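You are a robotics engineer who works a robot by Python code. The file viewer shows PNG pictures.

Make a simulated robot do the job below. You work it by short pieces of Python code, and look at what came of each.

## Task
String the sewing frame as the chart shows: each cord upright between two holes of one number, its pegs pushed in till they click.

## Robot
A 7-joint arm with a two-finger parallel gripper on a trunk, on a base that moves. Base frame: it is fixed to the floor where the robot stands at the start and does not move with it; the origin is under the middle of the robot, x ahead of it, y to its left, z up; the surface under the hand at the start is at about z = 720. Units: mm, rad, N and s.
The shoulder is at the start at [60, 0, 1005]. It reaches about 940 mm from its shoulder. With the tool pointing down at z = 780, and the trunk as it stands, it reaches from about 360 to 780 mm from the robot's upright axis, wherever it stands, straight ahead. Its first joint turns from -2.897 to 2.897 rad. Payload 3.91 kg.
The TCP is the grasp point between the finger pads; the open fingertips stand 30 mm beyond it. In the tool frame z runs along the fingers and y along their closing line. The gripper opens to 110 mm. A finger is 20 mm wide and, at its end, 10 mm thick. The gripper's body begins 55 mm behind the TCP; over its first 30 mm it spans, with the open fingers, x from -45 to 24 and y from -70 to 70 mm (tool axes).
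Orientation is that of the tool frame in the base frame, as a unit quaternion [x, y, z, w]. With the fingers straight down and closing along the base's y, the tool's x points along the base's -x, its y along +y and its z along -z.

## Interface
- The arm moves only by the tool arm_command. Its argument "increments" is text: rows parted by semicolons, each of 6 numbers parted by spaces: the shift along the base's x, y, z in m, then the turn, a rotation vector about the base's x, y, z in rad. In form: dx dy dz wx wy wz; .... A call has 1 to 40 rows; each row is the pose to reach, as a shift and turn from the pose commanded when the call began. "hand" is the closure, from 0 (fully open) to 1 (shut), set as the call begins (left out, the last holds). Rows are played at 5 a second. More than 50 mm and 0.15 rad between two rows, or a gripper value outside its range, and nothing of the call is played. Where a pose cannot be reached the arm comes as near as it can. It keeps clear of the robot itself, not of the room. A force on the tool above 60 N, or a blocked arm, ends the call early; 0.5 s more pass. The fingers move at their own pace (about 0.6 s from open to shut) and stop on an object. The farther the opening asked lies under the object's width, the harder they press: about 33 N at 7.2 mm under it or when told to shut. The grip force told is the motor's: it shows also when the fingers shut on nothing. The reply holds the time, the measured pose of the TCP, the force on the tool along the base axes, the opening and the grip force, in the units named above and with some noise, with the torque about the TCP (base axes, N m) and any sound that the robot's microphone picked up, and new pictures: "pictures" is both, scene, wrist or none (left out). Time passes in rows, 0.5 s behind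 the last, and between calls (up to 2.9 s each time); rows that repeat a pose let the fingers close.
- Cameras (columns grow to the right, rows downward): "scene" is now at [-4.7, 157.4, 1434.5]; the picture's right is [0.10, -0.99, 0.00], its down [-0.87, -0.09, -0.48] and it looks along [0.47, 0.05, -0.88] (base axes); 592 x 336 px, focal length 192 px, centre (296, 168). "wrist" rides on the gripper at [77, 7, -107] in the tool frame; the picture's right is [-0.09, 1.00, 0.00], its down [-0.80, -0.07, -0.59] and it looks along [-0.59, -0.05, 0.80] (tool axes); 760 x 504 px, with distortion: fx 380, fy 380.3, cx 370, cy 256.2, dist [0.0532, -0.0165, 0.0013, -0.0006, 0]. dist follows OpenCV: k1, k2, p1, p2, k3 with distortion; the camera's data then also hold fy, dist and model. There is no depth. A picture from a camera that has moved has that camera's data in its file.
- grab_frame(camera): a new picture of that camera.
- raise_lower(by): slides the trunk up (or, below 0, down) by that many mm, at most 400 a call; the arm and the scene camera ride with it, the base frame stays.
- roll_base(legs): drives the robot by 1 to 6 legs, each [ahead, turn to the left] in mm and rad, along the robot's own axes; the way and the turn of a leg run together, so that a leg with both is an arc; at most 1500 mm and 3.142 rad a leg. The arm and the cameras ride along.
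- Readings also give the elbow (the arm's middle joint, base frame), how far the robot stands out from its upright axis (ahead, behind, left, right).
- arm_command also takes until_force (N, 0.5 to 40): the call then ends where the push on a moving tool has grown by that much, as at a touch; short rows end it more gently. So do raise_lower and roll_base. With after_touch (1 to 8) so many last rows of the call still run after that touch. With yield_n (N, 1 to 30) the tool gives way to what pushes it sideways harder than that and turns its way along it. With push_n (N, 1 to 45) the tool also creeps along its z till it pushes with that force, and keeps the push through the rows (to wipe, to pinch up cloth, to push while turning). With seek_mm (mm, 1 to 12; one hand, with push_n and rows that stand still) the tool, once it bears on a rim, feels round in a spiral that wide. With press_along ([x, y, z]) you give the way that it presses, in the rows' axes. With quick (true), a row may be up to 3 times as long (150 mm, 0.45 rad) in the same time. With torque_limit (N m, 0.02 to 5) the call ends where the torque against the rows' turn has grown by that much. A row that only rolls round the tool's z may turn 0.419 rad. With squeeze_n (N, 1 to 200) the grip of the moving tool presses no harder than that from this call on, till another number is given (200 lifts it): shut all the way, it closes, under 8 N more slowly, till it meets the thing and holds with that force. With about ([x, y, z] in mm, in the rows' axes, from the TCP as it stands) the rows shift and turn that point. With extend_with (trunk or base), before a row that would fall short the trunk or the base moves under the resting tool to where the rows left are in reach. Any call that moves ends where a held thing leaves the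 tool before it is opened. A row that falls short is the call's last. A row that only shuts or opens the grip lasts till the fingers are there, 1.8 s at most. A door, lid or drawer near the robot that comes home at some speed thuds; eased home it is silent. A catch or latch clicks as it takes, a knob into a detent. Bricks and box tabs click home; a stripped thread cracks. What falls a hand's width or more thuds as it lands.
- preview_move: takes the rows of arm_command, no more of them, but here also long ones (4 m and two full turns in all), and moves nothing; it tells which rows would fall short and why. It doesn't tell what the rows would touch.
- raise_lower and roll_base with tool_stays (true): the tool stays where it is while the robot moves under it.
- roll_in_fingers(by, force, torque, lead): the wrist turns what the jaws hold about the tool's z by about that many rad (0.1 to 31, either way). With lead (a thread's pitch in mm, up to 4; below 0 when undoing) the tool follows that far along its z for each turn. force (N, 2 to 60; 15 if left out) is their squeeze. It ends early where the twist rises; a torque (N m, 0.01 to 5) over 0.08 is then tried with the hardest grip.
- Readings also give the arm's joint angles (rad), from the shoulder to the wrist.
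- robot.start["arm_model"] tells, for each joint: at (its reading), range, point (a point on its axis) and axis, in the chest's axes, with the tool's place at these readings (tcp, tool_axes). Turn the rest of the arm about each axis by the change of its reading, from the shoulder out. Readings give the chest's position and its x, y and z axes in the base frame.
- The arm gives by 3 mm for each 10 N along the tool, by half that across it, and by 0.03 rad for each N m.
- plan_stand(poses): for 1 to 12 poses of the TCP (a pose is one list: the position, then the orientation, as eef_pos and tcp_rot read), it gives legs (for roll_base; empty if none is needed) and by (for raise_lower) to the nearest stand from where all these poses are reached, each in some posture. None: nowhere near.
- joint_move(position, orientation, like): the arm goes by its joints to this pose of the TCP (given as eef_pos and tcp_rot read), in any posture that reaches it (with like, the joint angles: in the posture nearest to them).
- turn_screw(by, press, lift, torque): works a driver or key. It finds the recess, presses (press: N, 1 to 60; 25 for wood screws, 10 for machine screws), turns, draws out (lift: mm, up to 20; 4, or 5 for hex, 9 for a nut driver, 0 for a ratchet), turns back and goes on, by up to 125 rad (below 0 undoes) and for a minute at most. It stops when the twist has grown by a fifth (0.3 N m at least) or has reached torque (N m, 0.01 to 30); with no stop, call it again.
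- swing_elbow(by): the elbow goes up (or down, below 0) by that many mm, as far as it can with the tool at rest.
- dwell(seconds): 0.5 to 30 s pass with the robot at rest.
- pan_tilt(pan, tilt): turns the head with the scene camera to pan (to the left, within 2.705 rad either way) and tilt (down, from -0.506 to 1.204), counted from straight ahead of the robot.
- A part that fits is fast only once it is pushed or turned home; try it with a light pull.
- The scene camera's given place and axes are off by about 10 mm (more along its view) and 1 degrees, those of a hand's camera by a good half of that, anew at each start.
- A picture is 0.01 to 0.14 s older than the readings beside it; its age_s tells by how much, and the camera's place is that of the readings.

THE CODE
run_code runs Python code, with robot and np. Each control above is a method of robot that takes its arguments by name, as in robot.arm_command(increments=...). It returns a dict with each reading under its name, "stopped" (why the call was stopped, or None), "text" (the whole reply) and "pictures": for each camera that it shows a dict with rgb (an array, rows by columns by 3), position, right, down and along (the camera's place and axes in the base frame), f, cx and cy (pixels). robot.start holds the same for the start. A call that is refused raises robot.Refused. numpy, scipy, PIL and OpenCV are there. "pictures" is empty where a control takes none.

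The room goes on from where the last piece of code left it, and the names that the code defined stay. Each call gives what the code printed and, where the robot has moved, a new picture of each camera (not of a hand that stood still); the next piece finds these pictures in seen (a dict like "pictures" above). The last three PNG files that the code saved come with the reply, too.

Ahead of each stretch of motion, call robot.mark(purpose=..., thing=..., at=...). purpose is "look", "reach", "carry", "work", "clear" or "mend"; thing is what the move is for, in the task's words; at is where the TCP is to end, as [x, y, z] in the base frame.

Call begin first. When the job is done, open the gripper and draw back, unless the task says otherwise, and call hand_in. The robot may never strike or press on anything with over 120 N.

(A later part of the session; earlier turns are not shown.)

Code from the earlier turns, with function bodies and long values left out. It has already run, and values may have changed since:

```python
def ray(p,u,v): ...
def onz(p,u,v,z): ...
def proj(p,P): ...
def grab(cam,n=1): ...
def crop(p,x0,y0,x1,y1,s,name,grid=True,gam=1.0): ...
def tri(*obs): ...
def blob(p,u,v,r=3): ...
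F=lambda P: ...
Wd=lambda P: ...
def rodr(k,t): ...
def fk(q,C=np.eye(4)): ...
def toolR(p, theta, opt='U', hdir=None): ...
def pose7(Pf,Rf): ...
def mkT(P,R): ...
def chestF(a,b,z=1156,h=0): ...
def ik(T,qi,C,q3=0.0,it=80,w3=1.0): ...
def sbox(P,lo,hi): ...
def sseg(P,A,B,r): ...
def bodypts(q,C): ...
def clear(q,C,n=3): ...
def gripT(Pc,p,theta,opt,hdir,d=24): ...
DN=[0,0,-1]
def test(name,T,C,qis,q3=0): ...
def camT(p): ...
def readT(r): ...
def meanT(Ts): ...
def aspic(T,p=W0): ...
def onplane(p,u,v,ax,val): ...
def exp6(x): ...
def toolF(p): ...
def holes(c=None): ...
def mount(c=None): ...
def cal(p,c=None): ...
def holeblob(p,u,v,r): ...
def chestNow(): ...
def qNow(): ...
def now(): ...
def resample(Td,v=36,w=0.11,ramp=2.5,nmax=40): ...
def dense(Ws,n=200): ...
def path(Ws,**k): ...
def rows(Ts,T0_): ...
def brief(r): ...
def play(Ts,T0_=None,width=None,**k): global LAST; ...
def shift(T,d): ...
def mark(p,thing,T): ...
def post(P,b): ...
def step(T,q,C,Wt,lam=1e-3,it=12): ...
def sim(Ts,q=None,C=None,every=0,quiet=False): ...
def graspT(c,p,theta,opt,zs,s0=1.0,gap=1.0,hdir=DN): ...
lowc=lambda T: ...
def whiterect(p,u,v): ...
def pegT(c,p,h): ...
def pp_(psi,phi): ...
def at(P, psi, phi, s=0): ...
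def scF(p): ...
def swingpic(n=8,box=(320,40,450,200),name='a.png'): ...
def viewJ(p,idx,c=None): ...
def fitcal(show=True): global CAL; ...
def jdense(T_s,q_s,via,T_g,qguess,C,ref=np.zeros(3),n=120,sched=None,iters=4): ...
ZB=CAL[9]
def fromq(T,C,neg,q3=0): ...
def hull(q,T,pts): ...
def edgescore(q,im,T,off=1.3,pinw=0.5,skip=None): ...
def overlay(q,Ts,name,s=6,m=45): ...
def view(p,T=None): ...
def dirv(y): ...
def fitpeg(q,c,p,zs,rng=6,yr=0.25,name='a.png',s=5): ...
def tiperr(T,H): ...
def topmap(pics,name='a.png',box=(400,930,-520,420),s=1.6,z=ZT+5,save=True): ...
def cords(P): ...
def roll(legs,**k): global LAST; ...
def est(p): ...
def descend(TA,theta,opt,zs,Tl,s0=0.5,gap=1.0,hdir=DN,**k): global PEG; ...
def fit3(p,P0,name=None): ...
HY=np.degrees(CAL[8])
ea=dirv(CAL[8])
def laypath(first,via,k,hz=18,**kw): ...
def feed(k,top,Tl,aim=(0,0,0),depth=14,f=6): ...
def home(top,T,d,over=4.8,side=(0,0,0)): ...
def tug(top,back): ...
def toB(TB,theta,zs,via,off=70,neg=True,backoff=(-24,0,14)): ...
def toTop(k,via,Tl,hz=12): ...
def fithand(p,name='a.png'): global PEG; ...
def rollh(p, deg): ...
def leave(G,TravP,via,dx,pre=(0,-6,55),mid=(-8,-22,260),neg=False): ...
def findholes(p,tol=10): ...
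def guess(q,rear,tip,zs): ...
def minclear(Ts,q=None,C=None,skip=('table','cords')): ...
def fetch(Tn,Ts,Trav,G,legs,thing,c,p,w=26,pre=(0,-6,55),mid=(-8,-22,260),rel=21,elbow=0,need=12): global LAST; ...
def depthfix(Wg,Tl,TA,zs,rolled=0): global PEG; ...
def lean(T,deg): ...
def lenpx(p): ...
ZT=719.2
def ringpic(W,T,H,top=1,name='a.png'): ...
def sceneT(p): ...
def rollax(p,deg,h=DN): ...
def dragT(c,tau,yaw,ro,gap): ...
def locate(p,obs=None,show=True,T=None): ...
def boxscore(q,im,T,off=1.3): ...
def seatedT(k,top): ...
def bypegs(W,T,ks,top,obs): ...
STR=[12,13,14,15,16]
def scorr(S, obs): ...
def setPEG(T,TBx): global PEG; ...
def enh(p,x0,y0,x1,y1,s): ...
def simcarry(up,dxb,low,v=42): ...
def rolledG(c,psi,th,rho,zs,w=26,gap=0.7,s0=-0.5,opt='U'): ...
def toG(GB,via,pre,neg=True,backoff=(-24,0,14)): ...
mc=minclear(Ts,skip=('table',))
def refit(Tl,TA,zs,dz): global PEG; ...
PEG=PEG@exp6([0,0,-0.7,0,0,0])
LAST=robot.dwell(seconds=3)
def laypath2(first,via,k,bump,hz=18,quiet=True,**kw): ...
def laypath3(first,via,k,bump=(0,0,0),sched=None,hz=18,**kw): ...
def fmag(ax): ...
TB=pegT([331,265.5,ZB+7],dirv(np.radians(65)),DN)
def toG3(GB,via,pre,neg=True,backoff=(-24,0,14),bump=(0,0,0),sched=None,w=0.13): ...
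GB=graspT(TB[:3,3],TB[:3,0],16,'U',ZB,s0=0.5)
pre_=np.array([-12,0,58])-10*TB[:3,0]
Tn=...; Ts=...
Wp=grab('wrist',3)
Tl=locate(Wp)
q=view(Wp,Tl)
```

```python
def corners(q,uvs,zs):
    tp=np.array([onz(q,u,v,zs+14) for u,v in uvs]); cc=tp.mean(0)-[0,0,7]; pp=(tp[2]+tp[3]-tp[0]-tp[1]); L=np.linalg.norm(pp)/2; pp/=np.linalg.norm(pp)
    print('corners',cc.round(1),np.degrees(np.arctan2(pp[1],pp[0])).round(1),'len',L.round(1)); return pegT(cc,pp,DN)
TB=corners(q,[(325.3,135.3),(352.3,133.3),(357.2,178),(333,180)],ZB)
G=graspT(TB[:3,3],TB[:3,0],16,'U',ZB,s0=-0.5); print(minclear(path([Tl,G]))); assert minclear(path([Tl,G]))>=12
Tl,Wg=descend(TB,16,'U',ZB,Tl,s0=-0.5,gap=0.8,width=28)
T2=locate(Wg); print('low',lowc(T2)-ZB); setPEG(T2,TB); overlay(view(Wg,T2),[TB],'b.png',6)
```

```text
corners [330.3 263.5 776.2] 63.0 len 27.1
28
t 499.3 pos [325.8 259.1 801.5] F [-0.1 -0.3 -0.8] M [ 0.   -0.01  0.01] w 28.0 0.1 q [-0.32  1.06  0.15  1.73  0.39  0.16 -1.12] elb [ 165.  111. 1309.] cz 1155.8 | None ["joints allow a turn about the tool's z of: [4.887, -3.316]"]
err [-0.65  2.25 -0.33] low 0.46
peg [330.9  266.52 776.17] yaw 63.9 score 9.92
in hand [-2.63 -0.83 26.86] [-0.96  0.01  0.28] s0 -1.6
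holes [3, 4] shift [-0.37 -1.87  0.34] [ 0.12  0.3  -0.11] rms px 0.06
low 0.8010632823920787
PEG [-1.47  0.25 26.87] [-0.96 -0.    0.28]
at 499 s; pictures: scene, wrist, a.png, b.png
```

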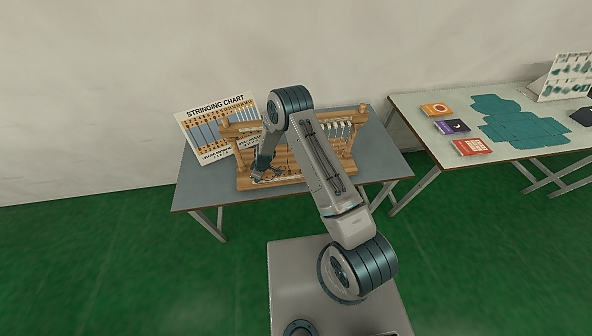

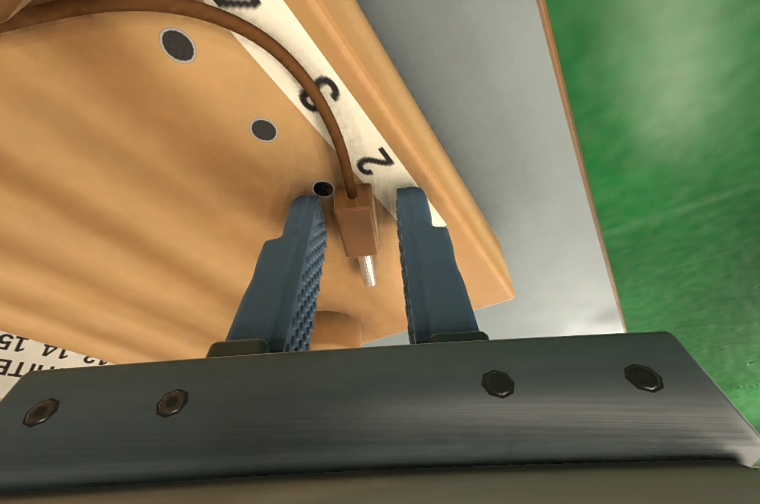

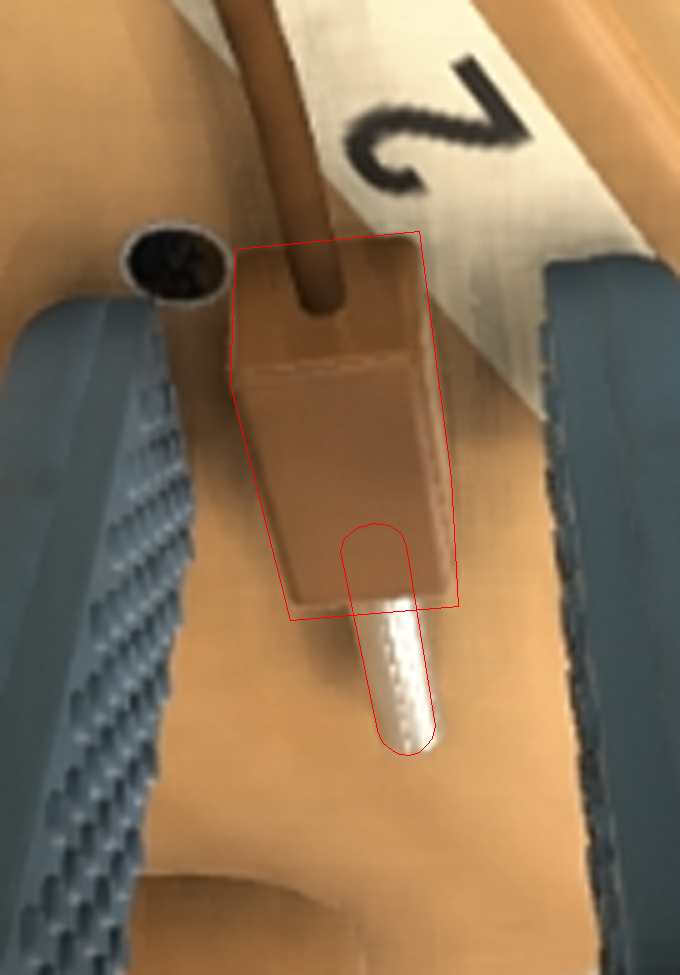

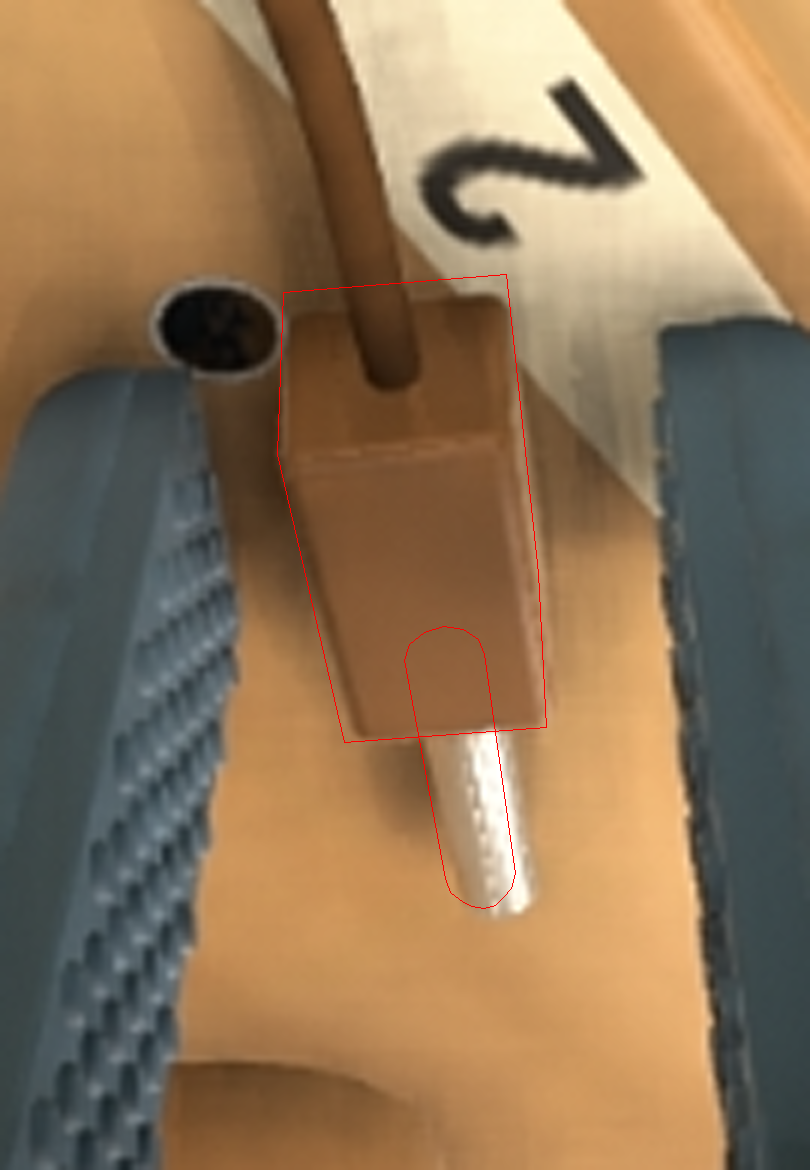

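```python
PEG=PEG@exp6([0.7,0,0,0,0,0]); Tl=T2
Ts=toTop(5,[[315,245,830],[300,200,930],[308,166,1015]],Tl); mc=minclear(Ts,skip=('table',)); print(mc); assert mc>=14
mark('carry','brown cord peg to top hole 5',at(holes()[20],HY,0,14))
play([Tl]*4+Ts,Tl,width=0)
Wh=grab('wrist',4); Tl=locate(Wh); H=holes()[20]; fithand(Wh); P3=fit3(Wh,PEG); print(PEG[:3,3],tiperr(Tl,H)); ringpic(Wh,Tl,H,name='b.png')
```

```text
rows 14 end q [-0.81  0.45 -0.54  1.98  0.29  0.52  0.07] max dq 0.13 err 0.0 lim 0.54 ['wrist-bar 28@1', 'hand-bar 31@4', 'fore-bar 35@1', 'hand-cords 39@8', 'flange-bar 42@1']
max cord span 248.0
28
t 503.9 pos [ 318.9  159.3 1068.8] F [ 0.5 -1.2  0. ] M [0.01 0.   0.03] w 12.8 33.5 q [-0.94  0.5  -0.72  1.97  0.47  0.56 -0.07] elb [ -20.  153. 1476.] cz 1155.1 | None ["joints allow a turn about the tool's z of: [3.665, -4.189]"]
holes [1, 2, 3, 8, 10, 11] shift [-0.36 -0.22 -0.81] [-0.41  0.3  -0.47] rms px 0.03
in hand along, side [ 0.6 -0.3] 12.23
fit3 along,side,depth [-0.59 -0.04 -0.52] 12.3
[-2.72  0.55 27.23] [-12.43   0.97  -0.63]
origin 340 263 hole px [[370.79 298.36]]
at 504 s; pictures: scene, wrist, a.png, b.png
```

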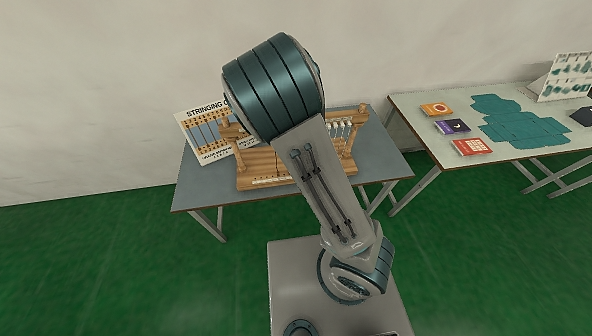

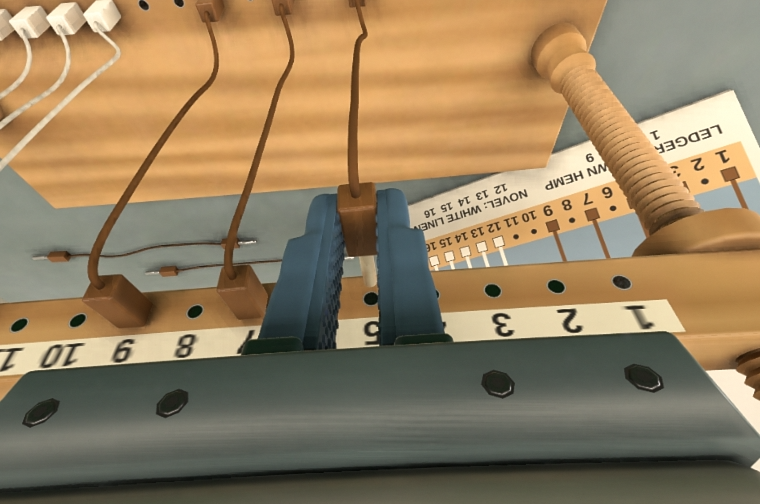

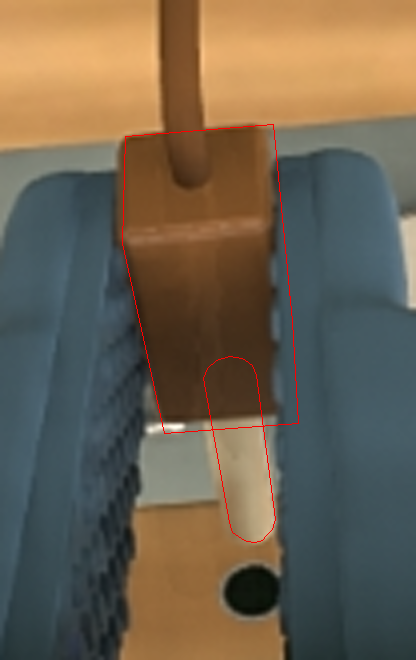

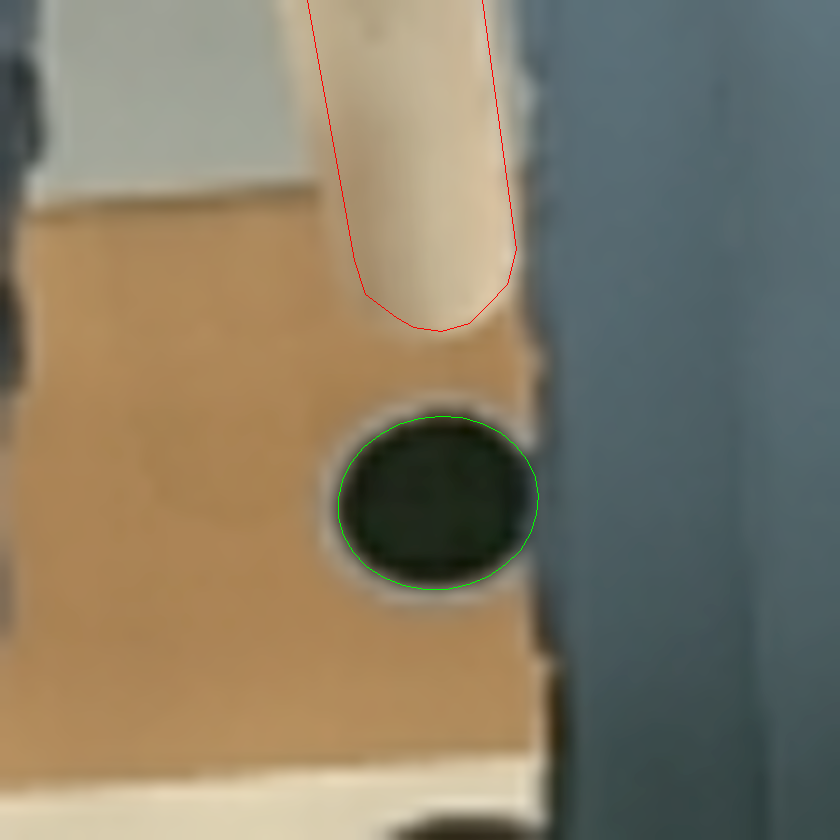

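```python
V5=view(Wh,Tl)
mark('work','brown cord peg into top hole 5',at(holes()[20]+ea*29.7,HY,0,43.7))
ok,T,d=feed(5,1,Tl,aim=(0,0.7,0.3))
if ok:
    home(1,T,d,over=4.5)
    if 'snap' in LAST['text']:
        Fx=fmag(np.array([1.,0,0])); print(Fx); tug(1,float(np.clip((Fx+6)/1.9,7,11)))
topmap([V5],'a.png',box=(600,850,-470,150),s=2.0)
```

```text
t 506.2 pos [ 345.2  158.8 1070. ] F [-2.  -2.6  0.3] M [-0.03  0.01 -0.05] w 12.8 32.8 q [-0.89  0.55 -0.7   1.88  0.48  0.59 -0.09] elb [  -2.  155. 1464.] cz 1155.1 | None ["joints allow a turn about the tool's z of: [3.665, -4.189]"]
holes [1, 2, 3, 8, 10] shift [-0.84 -0.52 -0.29] [1.68 0.14 0.05] rms px 0.04
tip [14.13  0.71  0.06]
t 508.0 pos [ 361.4  159.  1070.3] F [-7.7 -1.1 -0.7] M [-0.01  0.24 -0.01] w 12.8 32.3 q [-0.85  0.58 -0.68  1.82  0.49  0.63 -0.09] elb [  11.  157. 1455.] cz 1156.0 | None ["joints allow a turn about the tool's z of: [3.491, -4.189]", 'heard: snap']
6.3
t 508.7 pos [ 361.   159.  1069.9] F [ 6.4  0.9 -3.5] M [ 0.02 -0.01  0.08] w 12.8 32.9 q [-0.87  0.58 -0.7   1.83  0.52  0.61 -0.12] elb [   8.  163. 1457.] cz 1157.0 | None ["joints allow a turn about the tool's z of: [3.665, -4.189]"]
at 509 s; pictures: scene, wrist, a.png
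```

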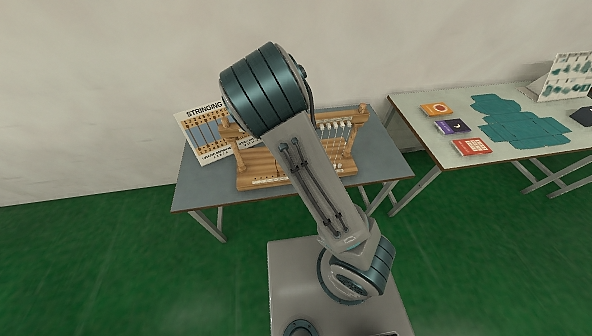

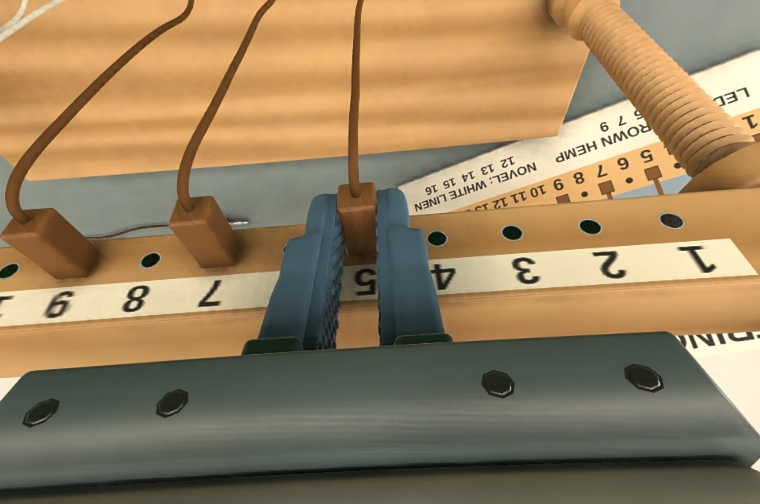

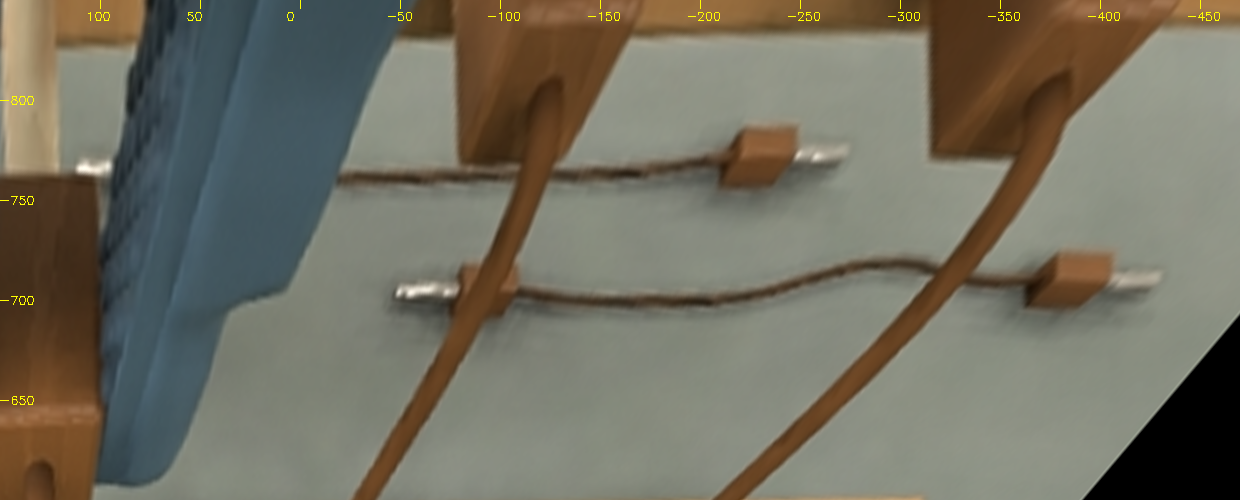

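```python
STR.append(5)
cB=np.array([703.,-91.,ZT+7]); pB=dirv(np.radians(88))
print(chestNow()[:3,3])
for dx in (310,330,345):
    G=graspT(cB,pB,28,'D',ZT); print('dx',dx)
    Tn,Ts,Trav=leave(G,[703-12-dx,-110,1200],[[325,60,1150]],dx)
```

```text
[-223.68    2.91 1157.  ]
dx 310
rows 17 end q [-0.2   0.75 -0.96  1.33  0.96  1.7   0.83] max dq 0.11 err 0.0 lim 0.31 ['hand-bar 62@0', 'hand-cords 69@0', 'flange-bar 75@0', 'flange-cords 82@0', 'cam-cords 111@0']
rows 16 end q [-0.05  1.45 -0.66  1.28  1.37  1.19  0.46] max dq 0.07 err 0.0 lim 0.31 ['upper-bar 26@15', 'upper-cords 51@15', 'hand-table 60@15', 'plate-cords 77@0', 'fore-bar 82@15']
dx 330
rows 17 end q [-0.23  0.7  -0.97  1.41  0.93  1.67  0.79] max dq 0.1 err 0.0 lim 0.33 ['hand-bar 62@0', 'hand-cords 69@0', 'flange-bar 75@0', 'flange-cords 82@0', 'cam-cords 111@0']
rows 16 end q [-0.06  1.42 -0.65  1.37  1.38  1.17  0.39] max dq 0.07 err 0.0 lim 0.34 ['upper-bar 32@15', 'upper-cords 54@15', 'plate-cords 58@0', 'hand-table 60@15', 'flange-table 86@15']
dx 345
rows 17 end q [-0.25  0.67 -0.99  1.47  0.91  1.65  0.77] max dq 0.09 err 0.0 lim 0.35 ['hand-bar 62@0', 'hand-cords 69@0', 'flange-bar 75@0', 'flange-cords 82@0', 'cam-cords 111@0']
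rows 16 end q [-0.07  1.41 -0.64  1.44  1.4   1.15  0.35] max dq 0.07 err 0.0 lim 0.36 ['upper-bar 33@15', 'plate-cords 44@0', 'upper-cords 56@15', 'hand-table 60@15', 'flange-table 86@15']
at 509 s; pictures: none, as the robot has not moved
```

```python
def fetch2(Tn,Ts,Trav,G,legs,thing,c,p,w=26,pre=(0,-6,55),mid=(-8,-22,260),rel=21,want=24):
    global LAST
    mark('clear','strung cord',Trav); play([shift(Tn,ea*1.0)]*3+Ts,Tn,width=rel)
    mark('reach',thing,G); roll(legs)
    for i in range(2):
        Tn=now(); Ts=path([Tn,shift(G,mid),shift(G,pre)],v=42); Tg=path([shift(G,pre),G]); m=minclear(Ts+Tg); print('clear',m)
        if m>=want or i: break
        LAST=robot.swing_elbow(by=60); brief(LAST)
    sim(Ts+Tg); assert m>=14
    play(Ts,Tn,width=w)
    Wp=grab('wrist',3); Tl=est(Wp); return Wp,Tl,fitpeg(view(Wp,Tl),c,p,ZT,s=4)
dx=328
Tn,Ts,Trav=leave(G,[703-14-dx,-110,1200],[[325,60,1150]],dx); assert minclear(Ts)>=12
Wp,Tl,TA=fetch2(Tn,Ts,Trav,G,[[dx,0]],'brown cord for hole 3',cB,pB)
print(clear(qNow(),chestNow(),4))
```

```text
rows 17 end q [-0.23  0.7  -0.97  1.41  0.93  1.67  0.79] max dq 0.1 err 0.0 lim 0.33 ['hand-bar 62@0', 'hand-cords 69@0', 'flange-bar 75@0', 'flange-cords 82@0', 'cam-cords 111@0']
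rows 16 end q [-0.06  1.43 -0.65  1.37  1.38  1.17  0.4 ] max dq 0.07 err 0.0 lim 0.34 ['upper-bar 31@15', 'upper-cords 54@15', 'plate-cords 60@0', 'hand-table 60@15', 'flange-table 86@15']
t 513.1 pos [ 357.7 -108.9 1201.2] F [-0.5 -0.6  0.1] M [-0.01  0.    0.04] w 20.8 0.0 q [-0.21  0.67 -0.93  1.42  0.91  1.66  0.81] elb [  93.   21. 1435.] cz 1156.0 | None ["joints allow a turn about the tool's z of: [2.269, -4.014]"]
t 515.4 pos [ 687.1 -105.4 1201.2] F [0.3 0.4 0.2] M [ 0.04 -0.   -0.02] w 20.8 0.0 q [-0.21  0.67 -0.93  1.42  0.9   1.66  0.81] elb [ 424.   20. 1439.] cz 1155.2 | None []
base [ 104.29   -1.05 1155.2 ] -0.005
clear 33
rows 16 end q [-0.04  1.41 -0.62  1.37  1.36  1.15  0.41] max dq 0.08 err 0.0 lim 0.36 ['upper-bar 33@15', 'upper-cords 56@15', 'hand-table 60@15', 'plate-cords 62@0', 'flange-table 86@15']
t 518.2 pos [ 703.2 -111.9  805.1] F [-0.2 -0.4  0.1] M [ 0.02 -0.03  0.  ] w 25.5 0.1 q [-0.04  1.29 -0.63  1.44  1.28  1.17  0.43] elb [ 536.  -12. 1231.] cz 1155.0 | None ["joints allow a turn about the tool's z of: [2.618, -4.712]"]
peg [702.72 -90.39 726.2 ] yaw 90.3 score 12.87
[(57, 'upper', 'bar'), (62, 'plate', 'cords'), (77, 'upper', 'cords'), (107, 'hand', 'board')]
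at 518 s; pictures: scene, wrist, a.png
```

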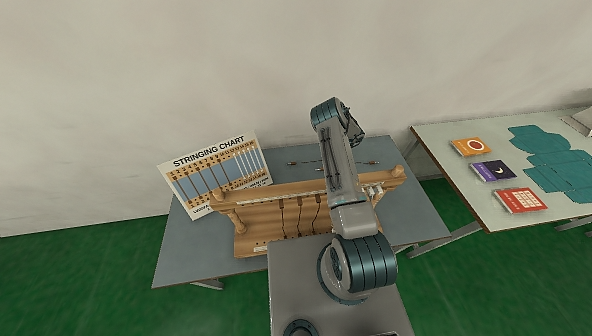

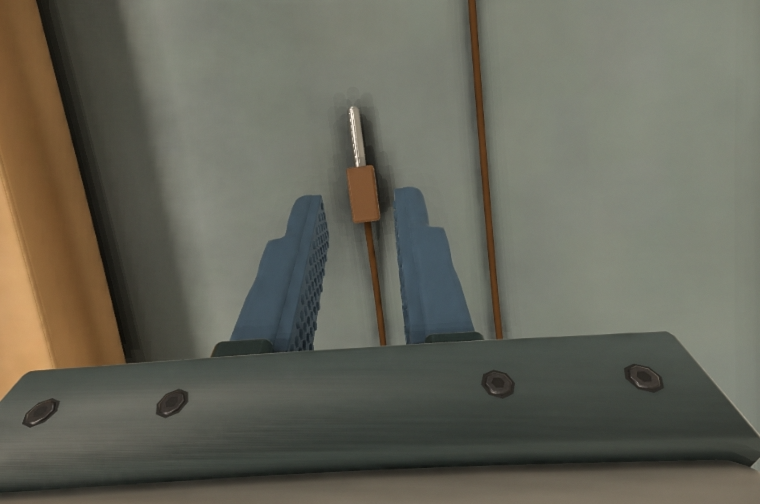

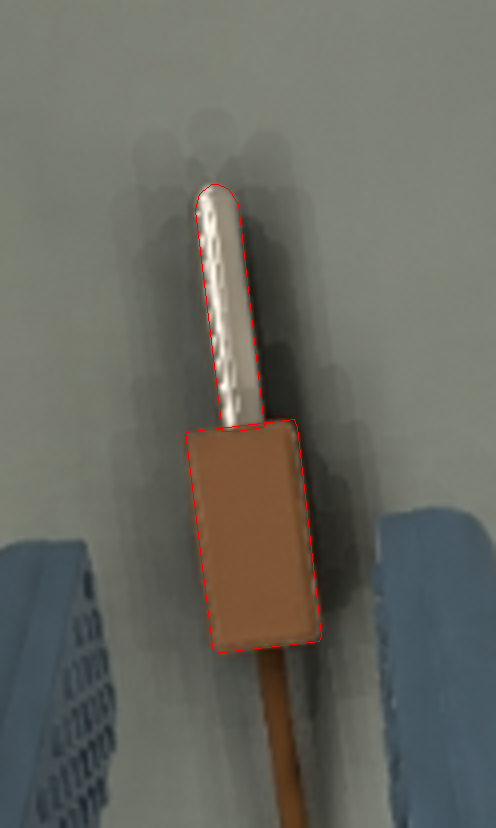

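```python
G=graspT(TA[:3,3],TA[:3,0],28,'D',ZT,s0=0.5); print(minclear(path([Tl,G]))); assert minclear(path([Tl,G]))>=14
Tl,Wg=descend(TA,28,'D',ZT,Tl,gap=0.2,width=28); depthfix(Wg,Tl,TA,ZT)
phi,aa=55,660
up=[Tl,shift(Tl,[0,-4,25]),at([703,-165,900],100,8,-14),at([702,-215,1045],125,26,-14),at([698,-150,1260],160,46,-14),at([690,50,1410],180,phi,-14),at([aa,268,1425],180,phi,-14)]
TsU=resample(dense(up,400),v=40,w=0.13,ramp=5); sim(TsU,every=4); print(minclear(TsU))
```

```text
34
t 519.5 pos [ 701.8 -104.1  751.8] F [-0.  -0.3 -0.3] M [-0.03  0.    0.  ] w 27.7 0.1 q [-0.03  1.41 -0.6   1.36  1.31  1.13  0.4 ] elb [ 544.  -14. 1186.] cz 1155.8 | None ["joints allow a turn about the tool's z of: [2.618, -4.712]"]
err [-0.59 -0.91  0.99] low 1.19
peg [702.01 -91.43 726.2 ] yaw 90.4 score 12.25
in hand [-0.02 -0.11 28.72] [ 0.88 -0.01  0.47] s0 0.6
peg [702.01 -91.43 726.2 ] yaw 90.4 score 12.25
fit3 along,side,depth [ 0.06 -0.01  0.8 ] 17.3
depth fix -0.49 true low 0.7
0 [ 702. -105.  753.] [-0.02  1.41 -0.6   1.36  1.31  1.14  0.4 ]
4 [ 702. -126.  835.] [-0.04  1.25 -0.67  1.44  1.21  1.21  0.41]
8 [ 701. -183.  981.] [-0.11  1.02 -0.83  1.45  0.9   1.27  0.3 ]
12 [ 692. -201. 1116.] [-0.25  0.74 -0.95  1.53  0.65  1.14 -0.01]
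16 [ 682. -151. 1264.] [-0.5   0.4  -1.02  1.58  0.41  1.07 -0.21]
20 [ 675.  -46. 1382.] [-0.76  0.17 -0.99  1.47  0.2   1.15 -0.15]
24 [ 664.  104. 1431.] [-0.99  0.15 -0.87  1.33  0.05  1.24  0.15]
28 [ 643.  244. 1439.] [-1.13  0.28 -0.78  1.16  0.02  1.34  0.4 ]
rows 32 end q [-1.14  0.32 -0.77  1.11  0.02  1.36  0.44] max dq 0.09 err 0.0 lim 0.64 ['upper-bar 35@0', 'upper-cords 56@0', 'hand-table 61@0', 'plate-cords 62@0', 'flange-table 87@0']
35
at 519 s; pictures: scene, wrist, a.png
```

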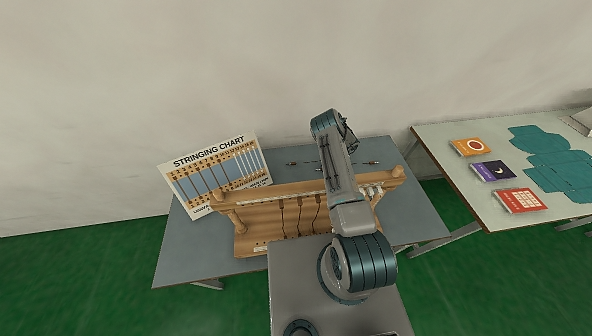

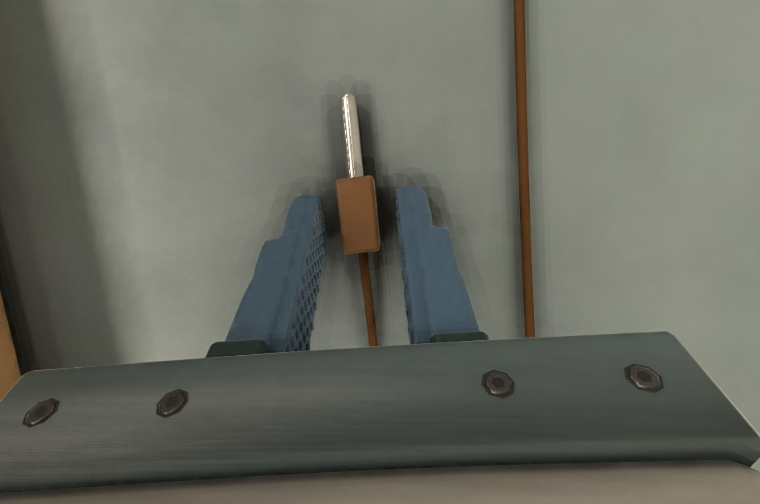

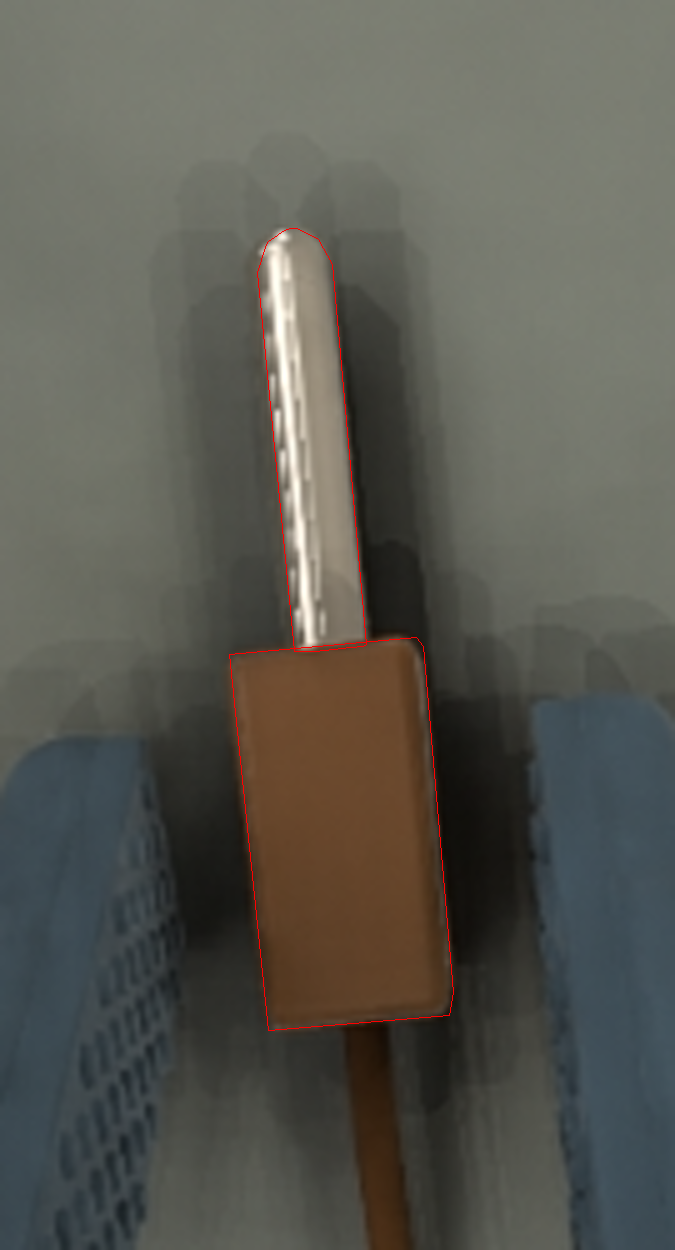

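```python
Cb=shift(chestNow(),[-328,0,0])
for cc,zs,yaws in (([328,447],ZT,(85,95)),([310,447],ZT,(90,100)),([332,305],ZB,(65,90))):
  for yaw in yaws:
    for th_ in (8,14,20):
        Gx=graspT([*cc,zs+7],dirv(np.radians(yaw)),th_,'U',zs); qg=fromq(Gx,Cb,False,-0.2)
        if qg is None: qg=fromq(Gx,Cb,True,-0.2)
        print(cc,yaw,th_,None if qg is None else (qg.round(2),clear(qg,Cb,3)))
```

```text
[328, 447] 85 8 (array([-0.81,  1.39, -0.2 ,  1.02,  0.47,  0.67, -1.07]), [(34, 'wrist', 'postL'), (38, 'cam', 'postL'), (39, 'fore', 'postL')])
[328, 447] 85 14 (array([-0.79,  1.36, -0.2 ,  1.12,  0.69,  0.58, -1.29]), [(24, 'wrist', 'postL'), (31, 'fore', 'postL'), (38, 'cam', 'postL')])
[328, 447] 85 20 (array([-0.77,  1.34, -0.2 ,  1.2 ,  0.95,  0.53, -1.56]), [(16, 'wrist', 'postL'), (23, 'fore', 'postL'), (30, 'flange', 'postL')])
[328, 447] 95 8 (array([-0.8 ,  1.41, -0.2 ,  1.  ,  0.48,  0.71, -1.25]), [(23, 'cam', 'postL'), (30, 'wrist', 'postL'), (35, 'fore', 'postL')])
[328, 447] 95 14 (array([-0.78,  1.38, -0.2 ,  1.08,  0.68,  0.65, -1.45]), [(16, 'wrist', 'postL'), (20, 'cam', 'postL'), (23, 'fore', 'postL')])
[328, 447] 95 20 (array([-0.75,  1.36, -0.2 ,  1.14,  0.9 ,  0.62, -1.68]), [(3, 'wrist', 'postL'), (10, 'fore', 'postL'), (17, 'flange', 'postL')])
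[310, 447] 90 8 (array([-0.83,  1.37, -0.2 ,  1.1 ,  0.5 ,  0.64, -1.18]), [(44, 'wrist', 'postL'), (48, 'cam', 'postL'), (50, 'fore', 'postL')])
[310, 447] 90 14 (array([-0.81,  1.34, -0.2 ,  1.18,  0.73,  0.57, -1.41]), [(35, 'wrist', 'postL'), (42, 'fore', 'postL'), (42, 'hand', 'board')])
[310, 447] 90 20 (array([-0.79,  1.32, -0.2 ,  1.25,  0.99,  0.54, -1.68]), [(26, 'wrist', 'postL'), (33, 'fore', 'postL'), (34, 'hand', 'board')])
[310, 447] 100 8 (array([-0.82,  1.38, -0.2 ,  1.07,  0.51,  0.68, -1.35]), [(33, 'cam', 'postL'), (41, 'wrist', 'postL'), (46, 'fore', 'postL')])
[310, 447] 100 14 (array([-0.8 ,  1.36, -0.2 ,  1.14,  0.71,  0.64, -1.56]), [(27, 'wrist', 'postL'), (29, 'cam', 'postL'), (34, 'fore', 'postL')])
[310, 447] 100 20 (array([-0.77,  1.35, -0.2 ,  1.19,  0.93,  0.63, -1.78]), [(14, 'wrist', 'postL'), (21, 'fore', 'postL'), (27, 'cam', 'postL')])
[332, 305] 65 8 (array([-0.67,  1.12, -0.2 ,  1.54,  0.62,  0.45, -1.11]), [(10, 'wrist', 'bar'), (13, 'hand', 'postL'), (14, 'wrist', 'postL')])
[332, 305] 65 14 (array([-0.65,  1.1 , -0.2 ,  1.62,  0.96,  0.38, -1.46]), [(21, 'wrist', 'bar'), (22, 'hand', 'postL'), (27, 'cam', 'cords')])
[332, 305] 65 20 (array([-0.62,  1.09, -0.2 ,  1.68,  1.38,  0.37, -1.89]), [(17, 'wrist', 'cords'), (23, 'cam', 'cords'), (24, 'fore', 'cords')])
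[332, 305] 90 8 (array([-0.65,  1.13, -0.2 ,  1.5 ,  0.62,  0.53, -1.55]), [(-3, 'wrist', 'bar'), (4, 'fore', 'bar'), (5, 'wrist', 'postL')])
[332, 305] 90 14 (array([-0.61,  1.12, -0.2 ,  1.54,  0.87,  0.52, -1.81]), [(-1, 'wrist', 'bar'), (6, 'cam', 'cords'), (6, 'fore', 'bar')])
[332, 305] 90 20 (array([-0.58,  1.12, -0.2 ,  1.58,  1.1 ,  0.55, -2.06]), [(-5, 'cam', 'cords'), (-4, 'wrist', 'cords'), (1, 'wrist', 'bar')])
at 519 s; pictures: none, as the robot has not moved
```

```python
assert minclear(TsU)>=12 and len(TsU)<=36
mark('carry','brown cord to hole 3',at(holes()[2],180,90,14))
play([Tl]*4+TsU,Tl,width=0)
S=grab('scene',1); crop(S,150,0,450,260,3,'b.png')
```

```text
t 527.3 pos [ 639.8  270.1 1439.7] F [-1.  -0.5  0.1] M [-0.    0.01  0.01] w 12.6 33.3 q [-1.31  0.4  -1.1   1.1   0.22  1.38  0.33] elb [ 242.  149. 1496.] cz 1154.7 | None ["joints allow a turn about the tool's z of: [2.967, -3.491]"]
at 528 s; pictures: scene, wrist, b.png
```

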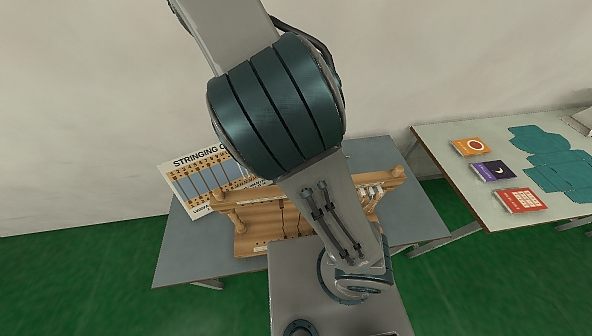

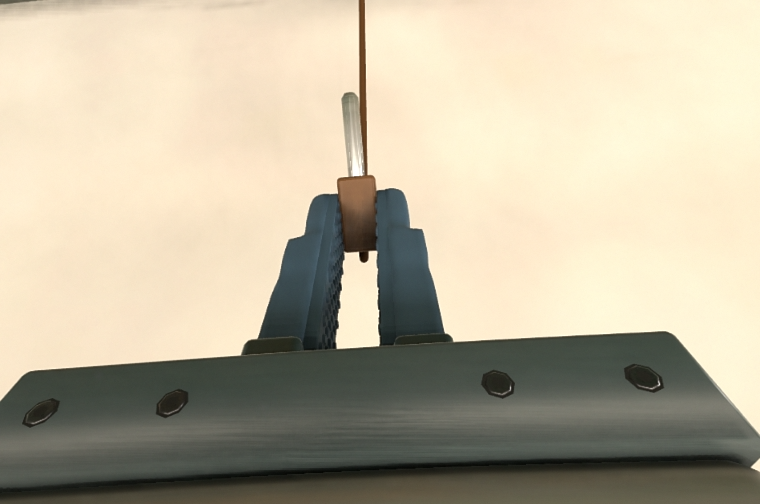

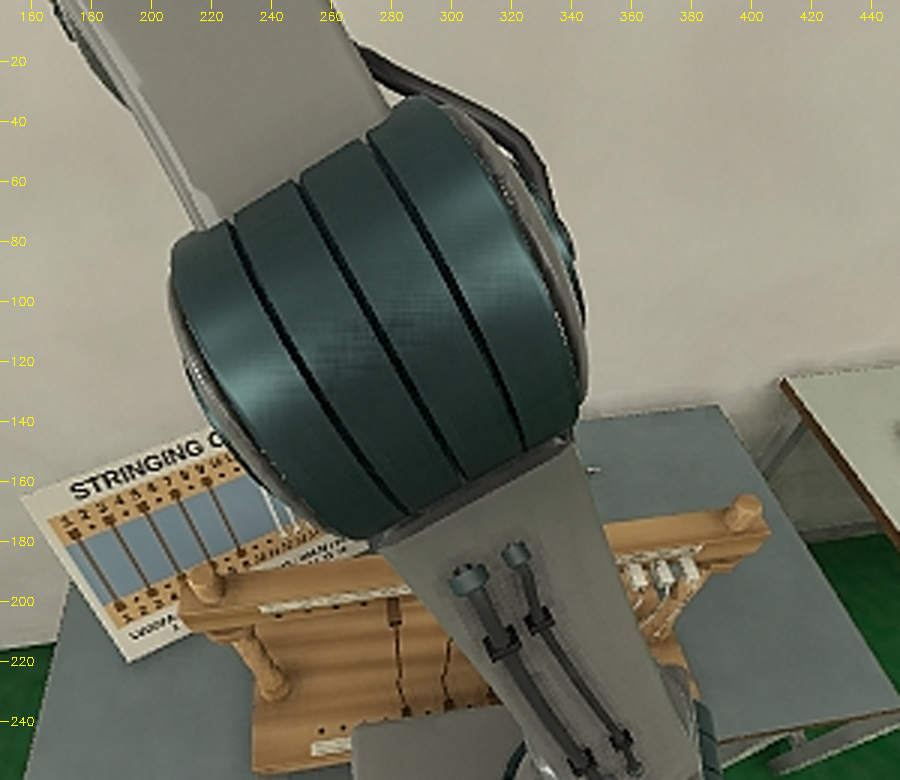

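```python
dxb=-224-chestNow()[0,3]; roll([[dxb,0]])
Tn=now(); print((Tn@PEG@np.array([-14,0,0,1]))[:3])
Td=resample(dense([Tn,at([312,390,1300],180,48,-14),at([322,500,1070],180,40,-14)],200),v=34,w=0.12,ramp=5); sim(Td,every=3); print(minclear(Td))
r=robot.preview_move(increments=rows(Td,Tn)); print(r['text'])
```

```text
t 534.4 pos [ 312.3  271.1 1439.4] F [-0.2  0.  -0.5] M [0.05 0.03 0.02] w 12.6 32.7 q [-1.31  0.4  -1.1   1.11  0.22  1.38  0.33] elb [ -90.  150. 1497.] cz 1156.1 | None []
base [-225.04    1.36 1156.1 ] -0.009
[ 332.68  271.48 1425.23]
0 [ 312.  272. 1438.] [-1.31  0.4  -1.1   1.11  0.22  1.37  0.33]
3 [ 302.  316. 1400.] [-1.34  0.46 -1.07  1.14  0.25  1.36  0.39]
6 [ 293.  384. 1325.] [-1.35  0.59 -1.01  1.16  0.33  1.32  0.47]
9 [ 294.  438. 1238.] [-1.32  0.74 -0.94  1.15  0.44  1.26  0.51]
12 [ 299.  481. 1146.] [-1.28  0.9  -0.88  1.1   0.53  1.2   0.54]
15 [ 305.  499. 1090.] [-1.24  1.   -0.84  1.05  0.59  1.17  0.55]
rows 17 end q [-1.24  1.01 -0.84  1.04  0.59  1.17  0.55] max dq 0.06 err 0.0 lim 0.63 ['hand-bar 116@16', 'hand-postL 123@16', 'flange-bar 160@16', 'flange-postL 168@15', 'cam-bar 213@16']
116
every row is in reach
at 537 s; pictures: scene, wrist
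```

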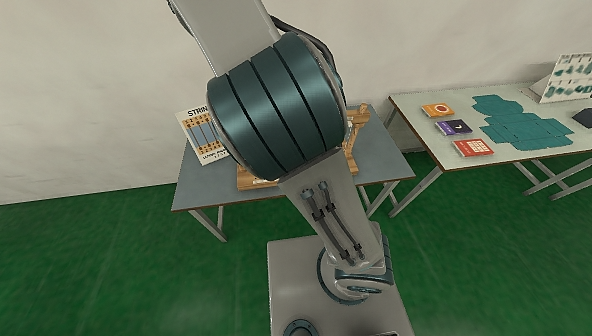

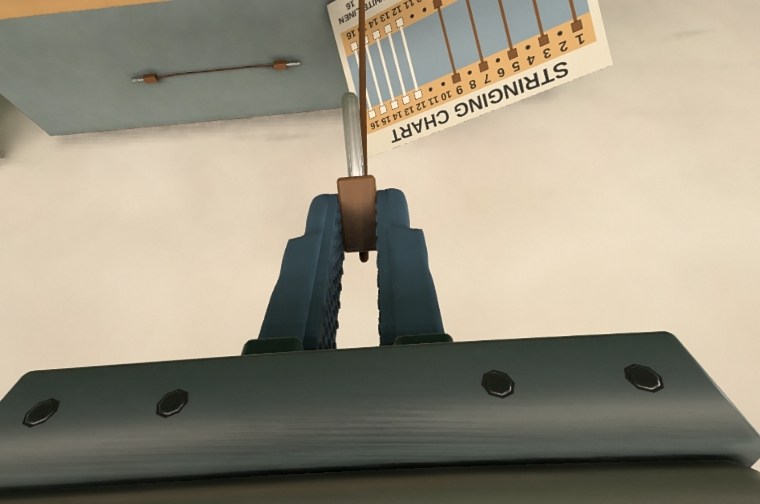

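```python
Td=resample(dense([Tn,at([312,390,1300],180,48,-14),at([322,500,1070],180,34,-14)],200),v=32,w=0.12,ramp=5); sim(Td); assert minclear(Td)>=12
play(Td,Tn)
LAST=robot.dwell(seconds=3); brief(LAST)
swingpic(6,(300,0,450,200))
```

```text
rows 18 end q [-1.17  1.04 -0.81  0.93  0.64  1.31  0.54] max dq 0.06 err 0.0 lim 0.63 ['hand-bar 111@17', 'hand-postL 118@17', 'flange-bar 156@17', 'flange-postL 162@17', 'wrist-postL 206@17']
t 544.6 pos [ 307.9  500.8 1092.7] F [-0.8 -0.7 -0.8] M [0.   0.01 0.03] w 12.6 33.1 q [-1.15  1.02 -0.76  0.92  0.58  1.3   0.56] elb [  -0.  298. 1332.] cz 1156.3 | None ["joints allow a turn about the tool's z of: [2.618, -3.84]"]
t 548.3 pos [ 307.9  500.8 1092.5] F [ 0.   0.7 -1.1] M [-0.01  0.02  0.03] w 12.6 33.2 q [-1.15  1.02 -0.76  0.92  0.58  1.3   0.56] elb [  -0.  298. 1332.] cz 1156.3 | None ['mean force: [0.05, -0.1, -0.21]']
at 548 s; pictures: scene, wrist, a.png
```

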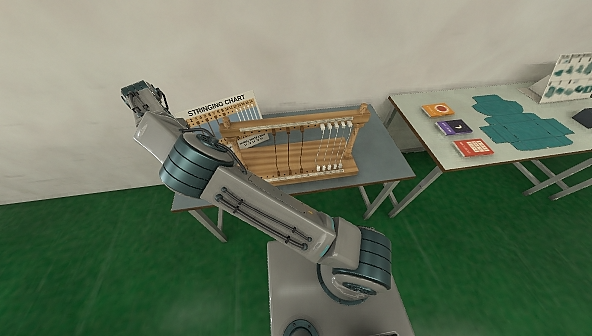

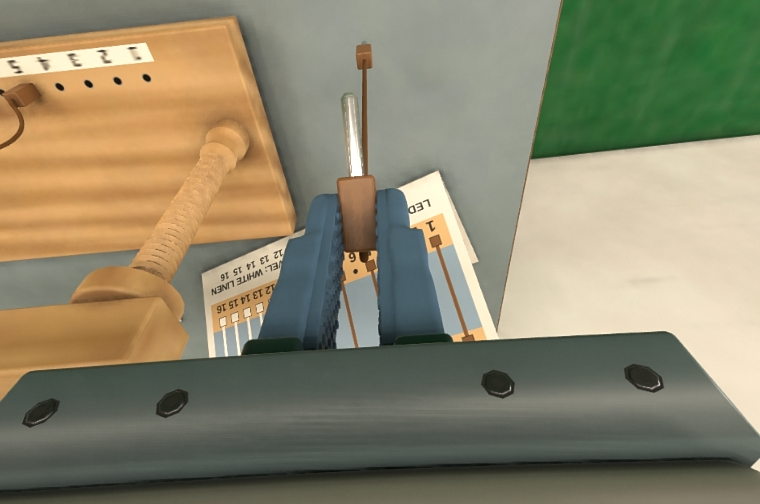

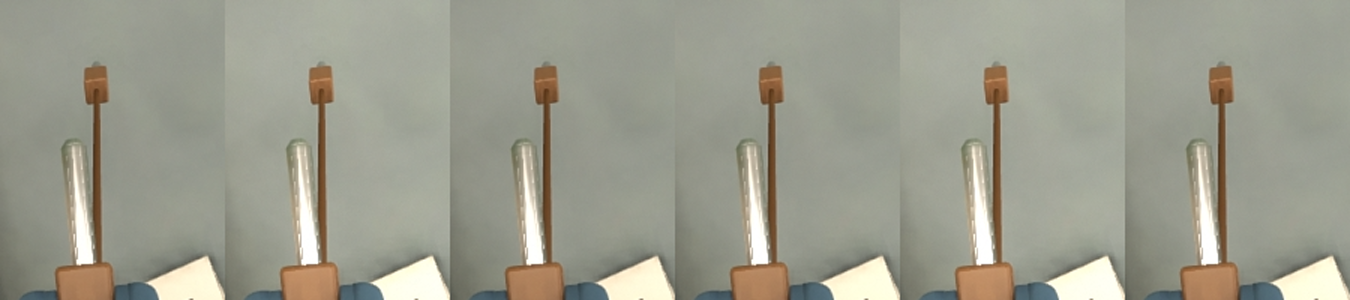

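```python
first=[at([322,496,1046],180,34,-14),at([319,474,1034],180,34,-14),at([314,446,1024],180,36,-14),at([309,415,1004],180,40,-14)]
via_=[[306,350,955],[316,280,902],[331,235,866]]
for sch in (None,([0,0.3,0.6,1],[0,0.4,0.8,1])):
    Tn,Ts=laypath3(first,via_,3,sched=sch,v=24); print(minclear(Ts,skip=('table',)))
for T in Ts[::2]:
    e_=(T@PEG@np.array([-14,0,0,1]))[:3]; print(e_.round(), (T@PEG)[:3,0].round(2), np.linalg.norm(e_-[318,428,726]).round())
```

```text
rows 22 end q [-1.32  1.35 -0.7   2.12  0.49 -0.76  0.83] max dq 0.15 err 0.0 lim 0.44 ['hand-cords 48@20', 'hand-bar 61@6', 'hand-postL 71@6', 'flange-cords 86@20', 'flange-bar 92@7']
48
rows 23 end q [-1.31  1.34 -0.69  2.12  0.49 -0.76  0.81] max dq 0.2 err 0.0 lim 0.42 ['hand-cords 48@21', 'hand-bar 61@6', 'hand-postL 71@6', 'flange-cords 86@21', 'flange-bar 92@7']
48
[ 322.  500. 1070.] [-0.83  0.   -0.56] 352.0
[ 322.  499. 1057.] [-0.83  0.   -0.56] 338.0
[ 319.  474. 1034.] [-0.83  0.   -0.56] 312.0
[ 312.  431. 1016.] [-0.79  0.   -0.61] 290.0
[307. 398. 991.] [-0.69  0.04 -0.72] 267.0
[306. 367. 968.] [-0.52  0.06 -0.85] 250.0
[306. 338. 946.] [-0.32  0.03 -0.95] 238.0
[311. 306. 922.] [-0.13  0.03 -0.99] 231.0
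[319. 270. 894.] [-0.04  0.03 -1.  ] 231.0
[330. 237. 868.] [ 0.    0.02 -1.  ] 238.0
[335. 221. 849.] [ 0.  0. -1.] 241.0
[336. 219. 845.] [-0. -0. -1.] 242.0
at 548 s; pictures: none, as the robot has not moved
```

```python
Tn,Ts=laypath3(first,via_,3,v=23); assert minclear(Ts,skip=('table',))>=25
r=robot.preview_move(increments=rows(Ts,Tn)); print(r['text']); assert 'every row' in r['text']
play(Ts,Tn)
Wh=grab('wrist',3); Tl=locate(Wh); H=holes()[2]; fithand(Wh); P3=fit3(Wh,PEG); print(tiperr(Tl,H)); print(clear(qNow(),chestNow(),3))
S=grab('scene',4); crop(S,190,150,290,210,10,'b.png')
```

```text
rows 22 end q [-1.32  1.35 -0.7   2.12  0.49 -0.76  0.83] max dq 0.14 err 0.0 lim 0.44 ['hand-cords 48@20', 'hand-bar 61@6', 'hand-postL 71@6', 'flange-cords 86@20', 'flange-bar 92@7']
every row is in reach
t 553.0 pos [312.1 217.7 844.4] F [0.9 0.5 0.6] M [-0.    0.04 -0.01] w 12.6 33.5 q [-1.27  1.31 -0.65  2.12  0.52 -0.79  0.74] elb [ -29.  351. 1223.] cz 1155.8 | None ["joints allow a turn about the tool's z of: [4.363, -2.443]"]
holes [1, 2, 3, 4, 6] shift [-0.32 -1.02 -2.16] [3.43 0.19 1.85] rms px 0.47
in hand along, side [ 0.3 -0.6] 15.29
fit3 along,side,depth [-0.04  0.1  -0.43] 15.3
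[ 0.42 -2.35 15.11]
[(48, 'hand', 'cords'), (86, 'flange', 'cords'), (96, 'hand', 'board')]
at 553 s; pictures: scene, wrist, a.png, b.png
```

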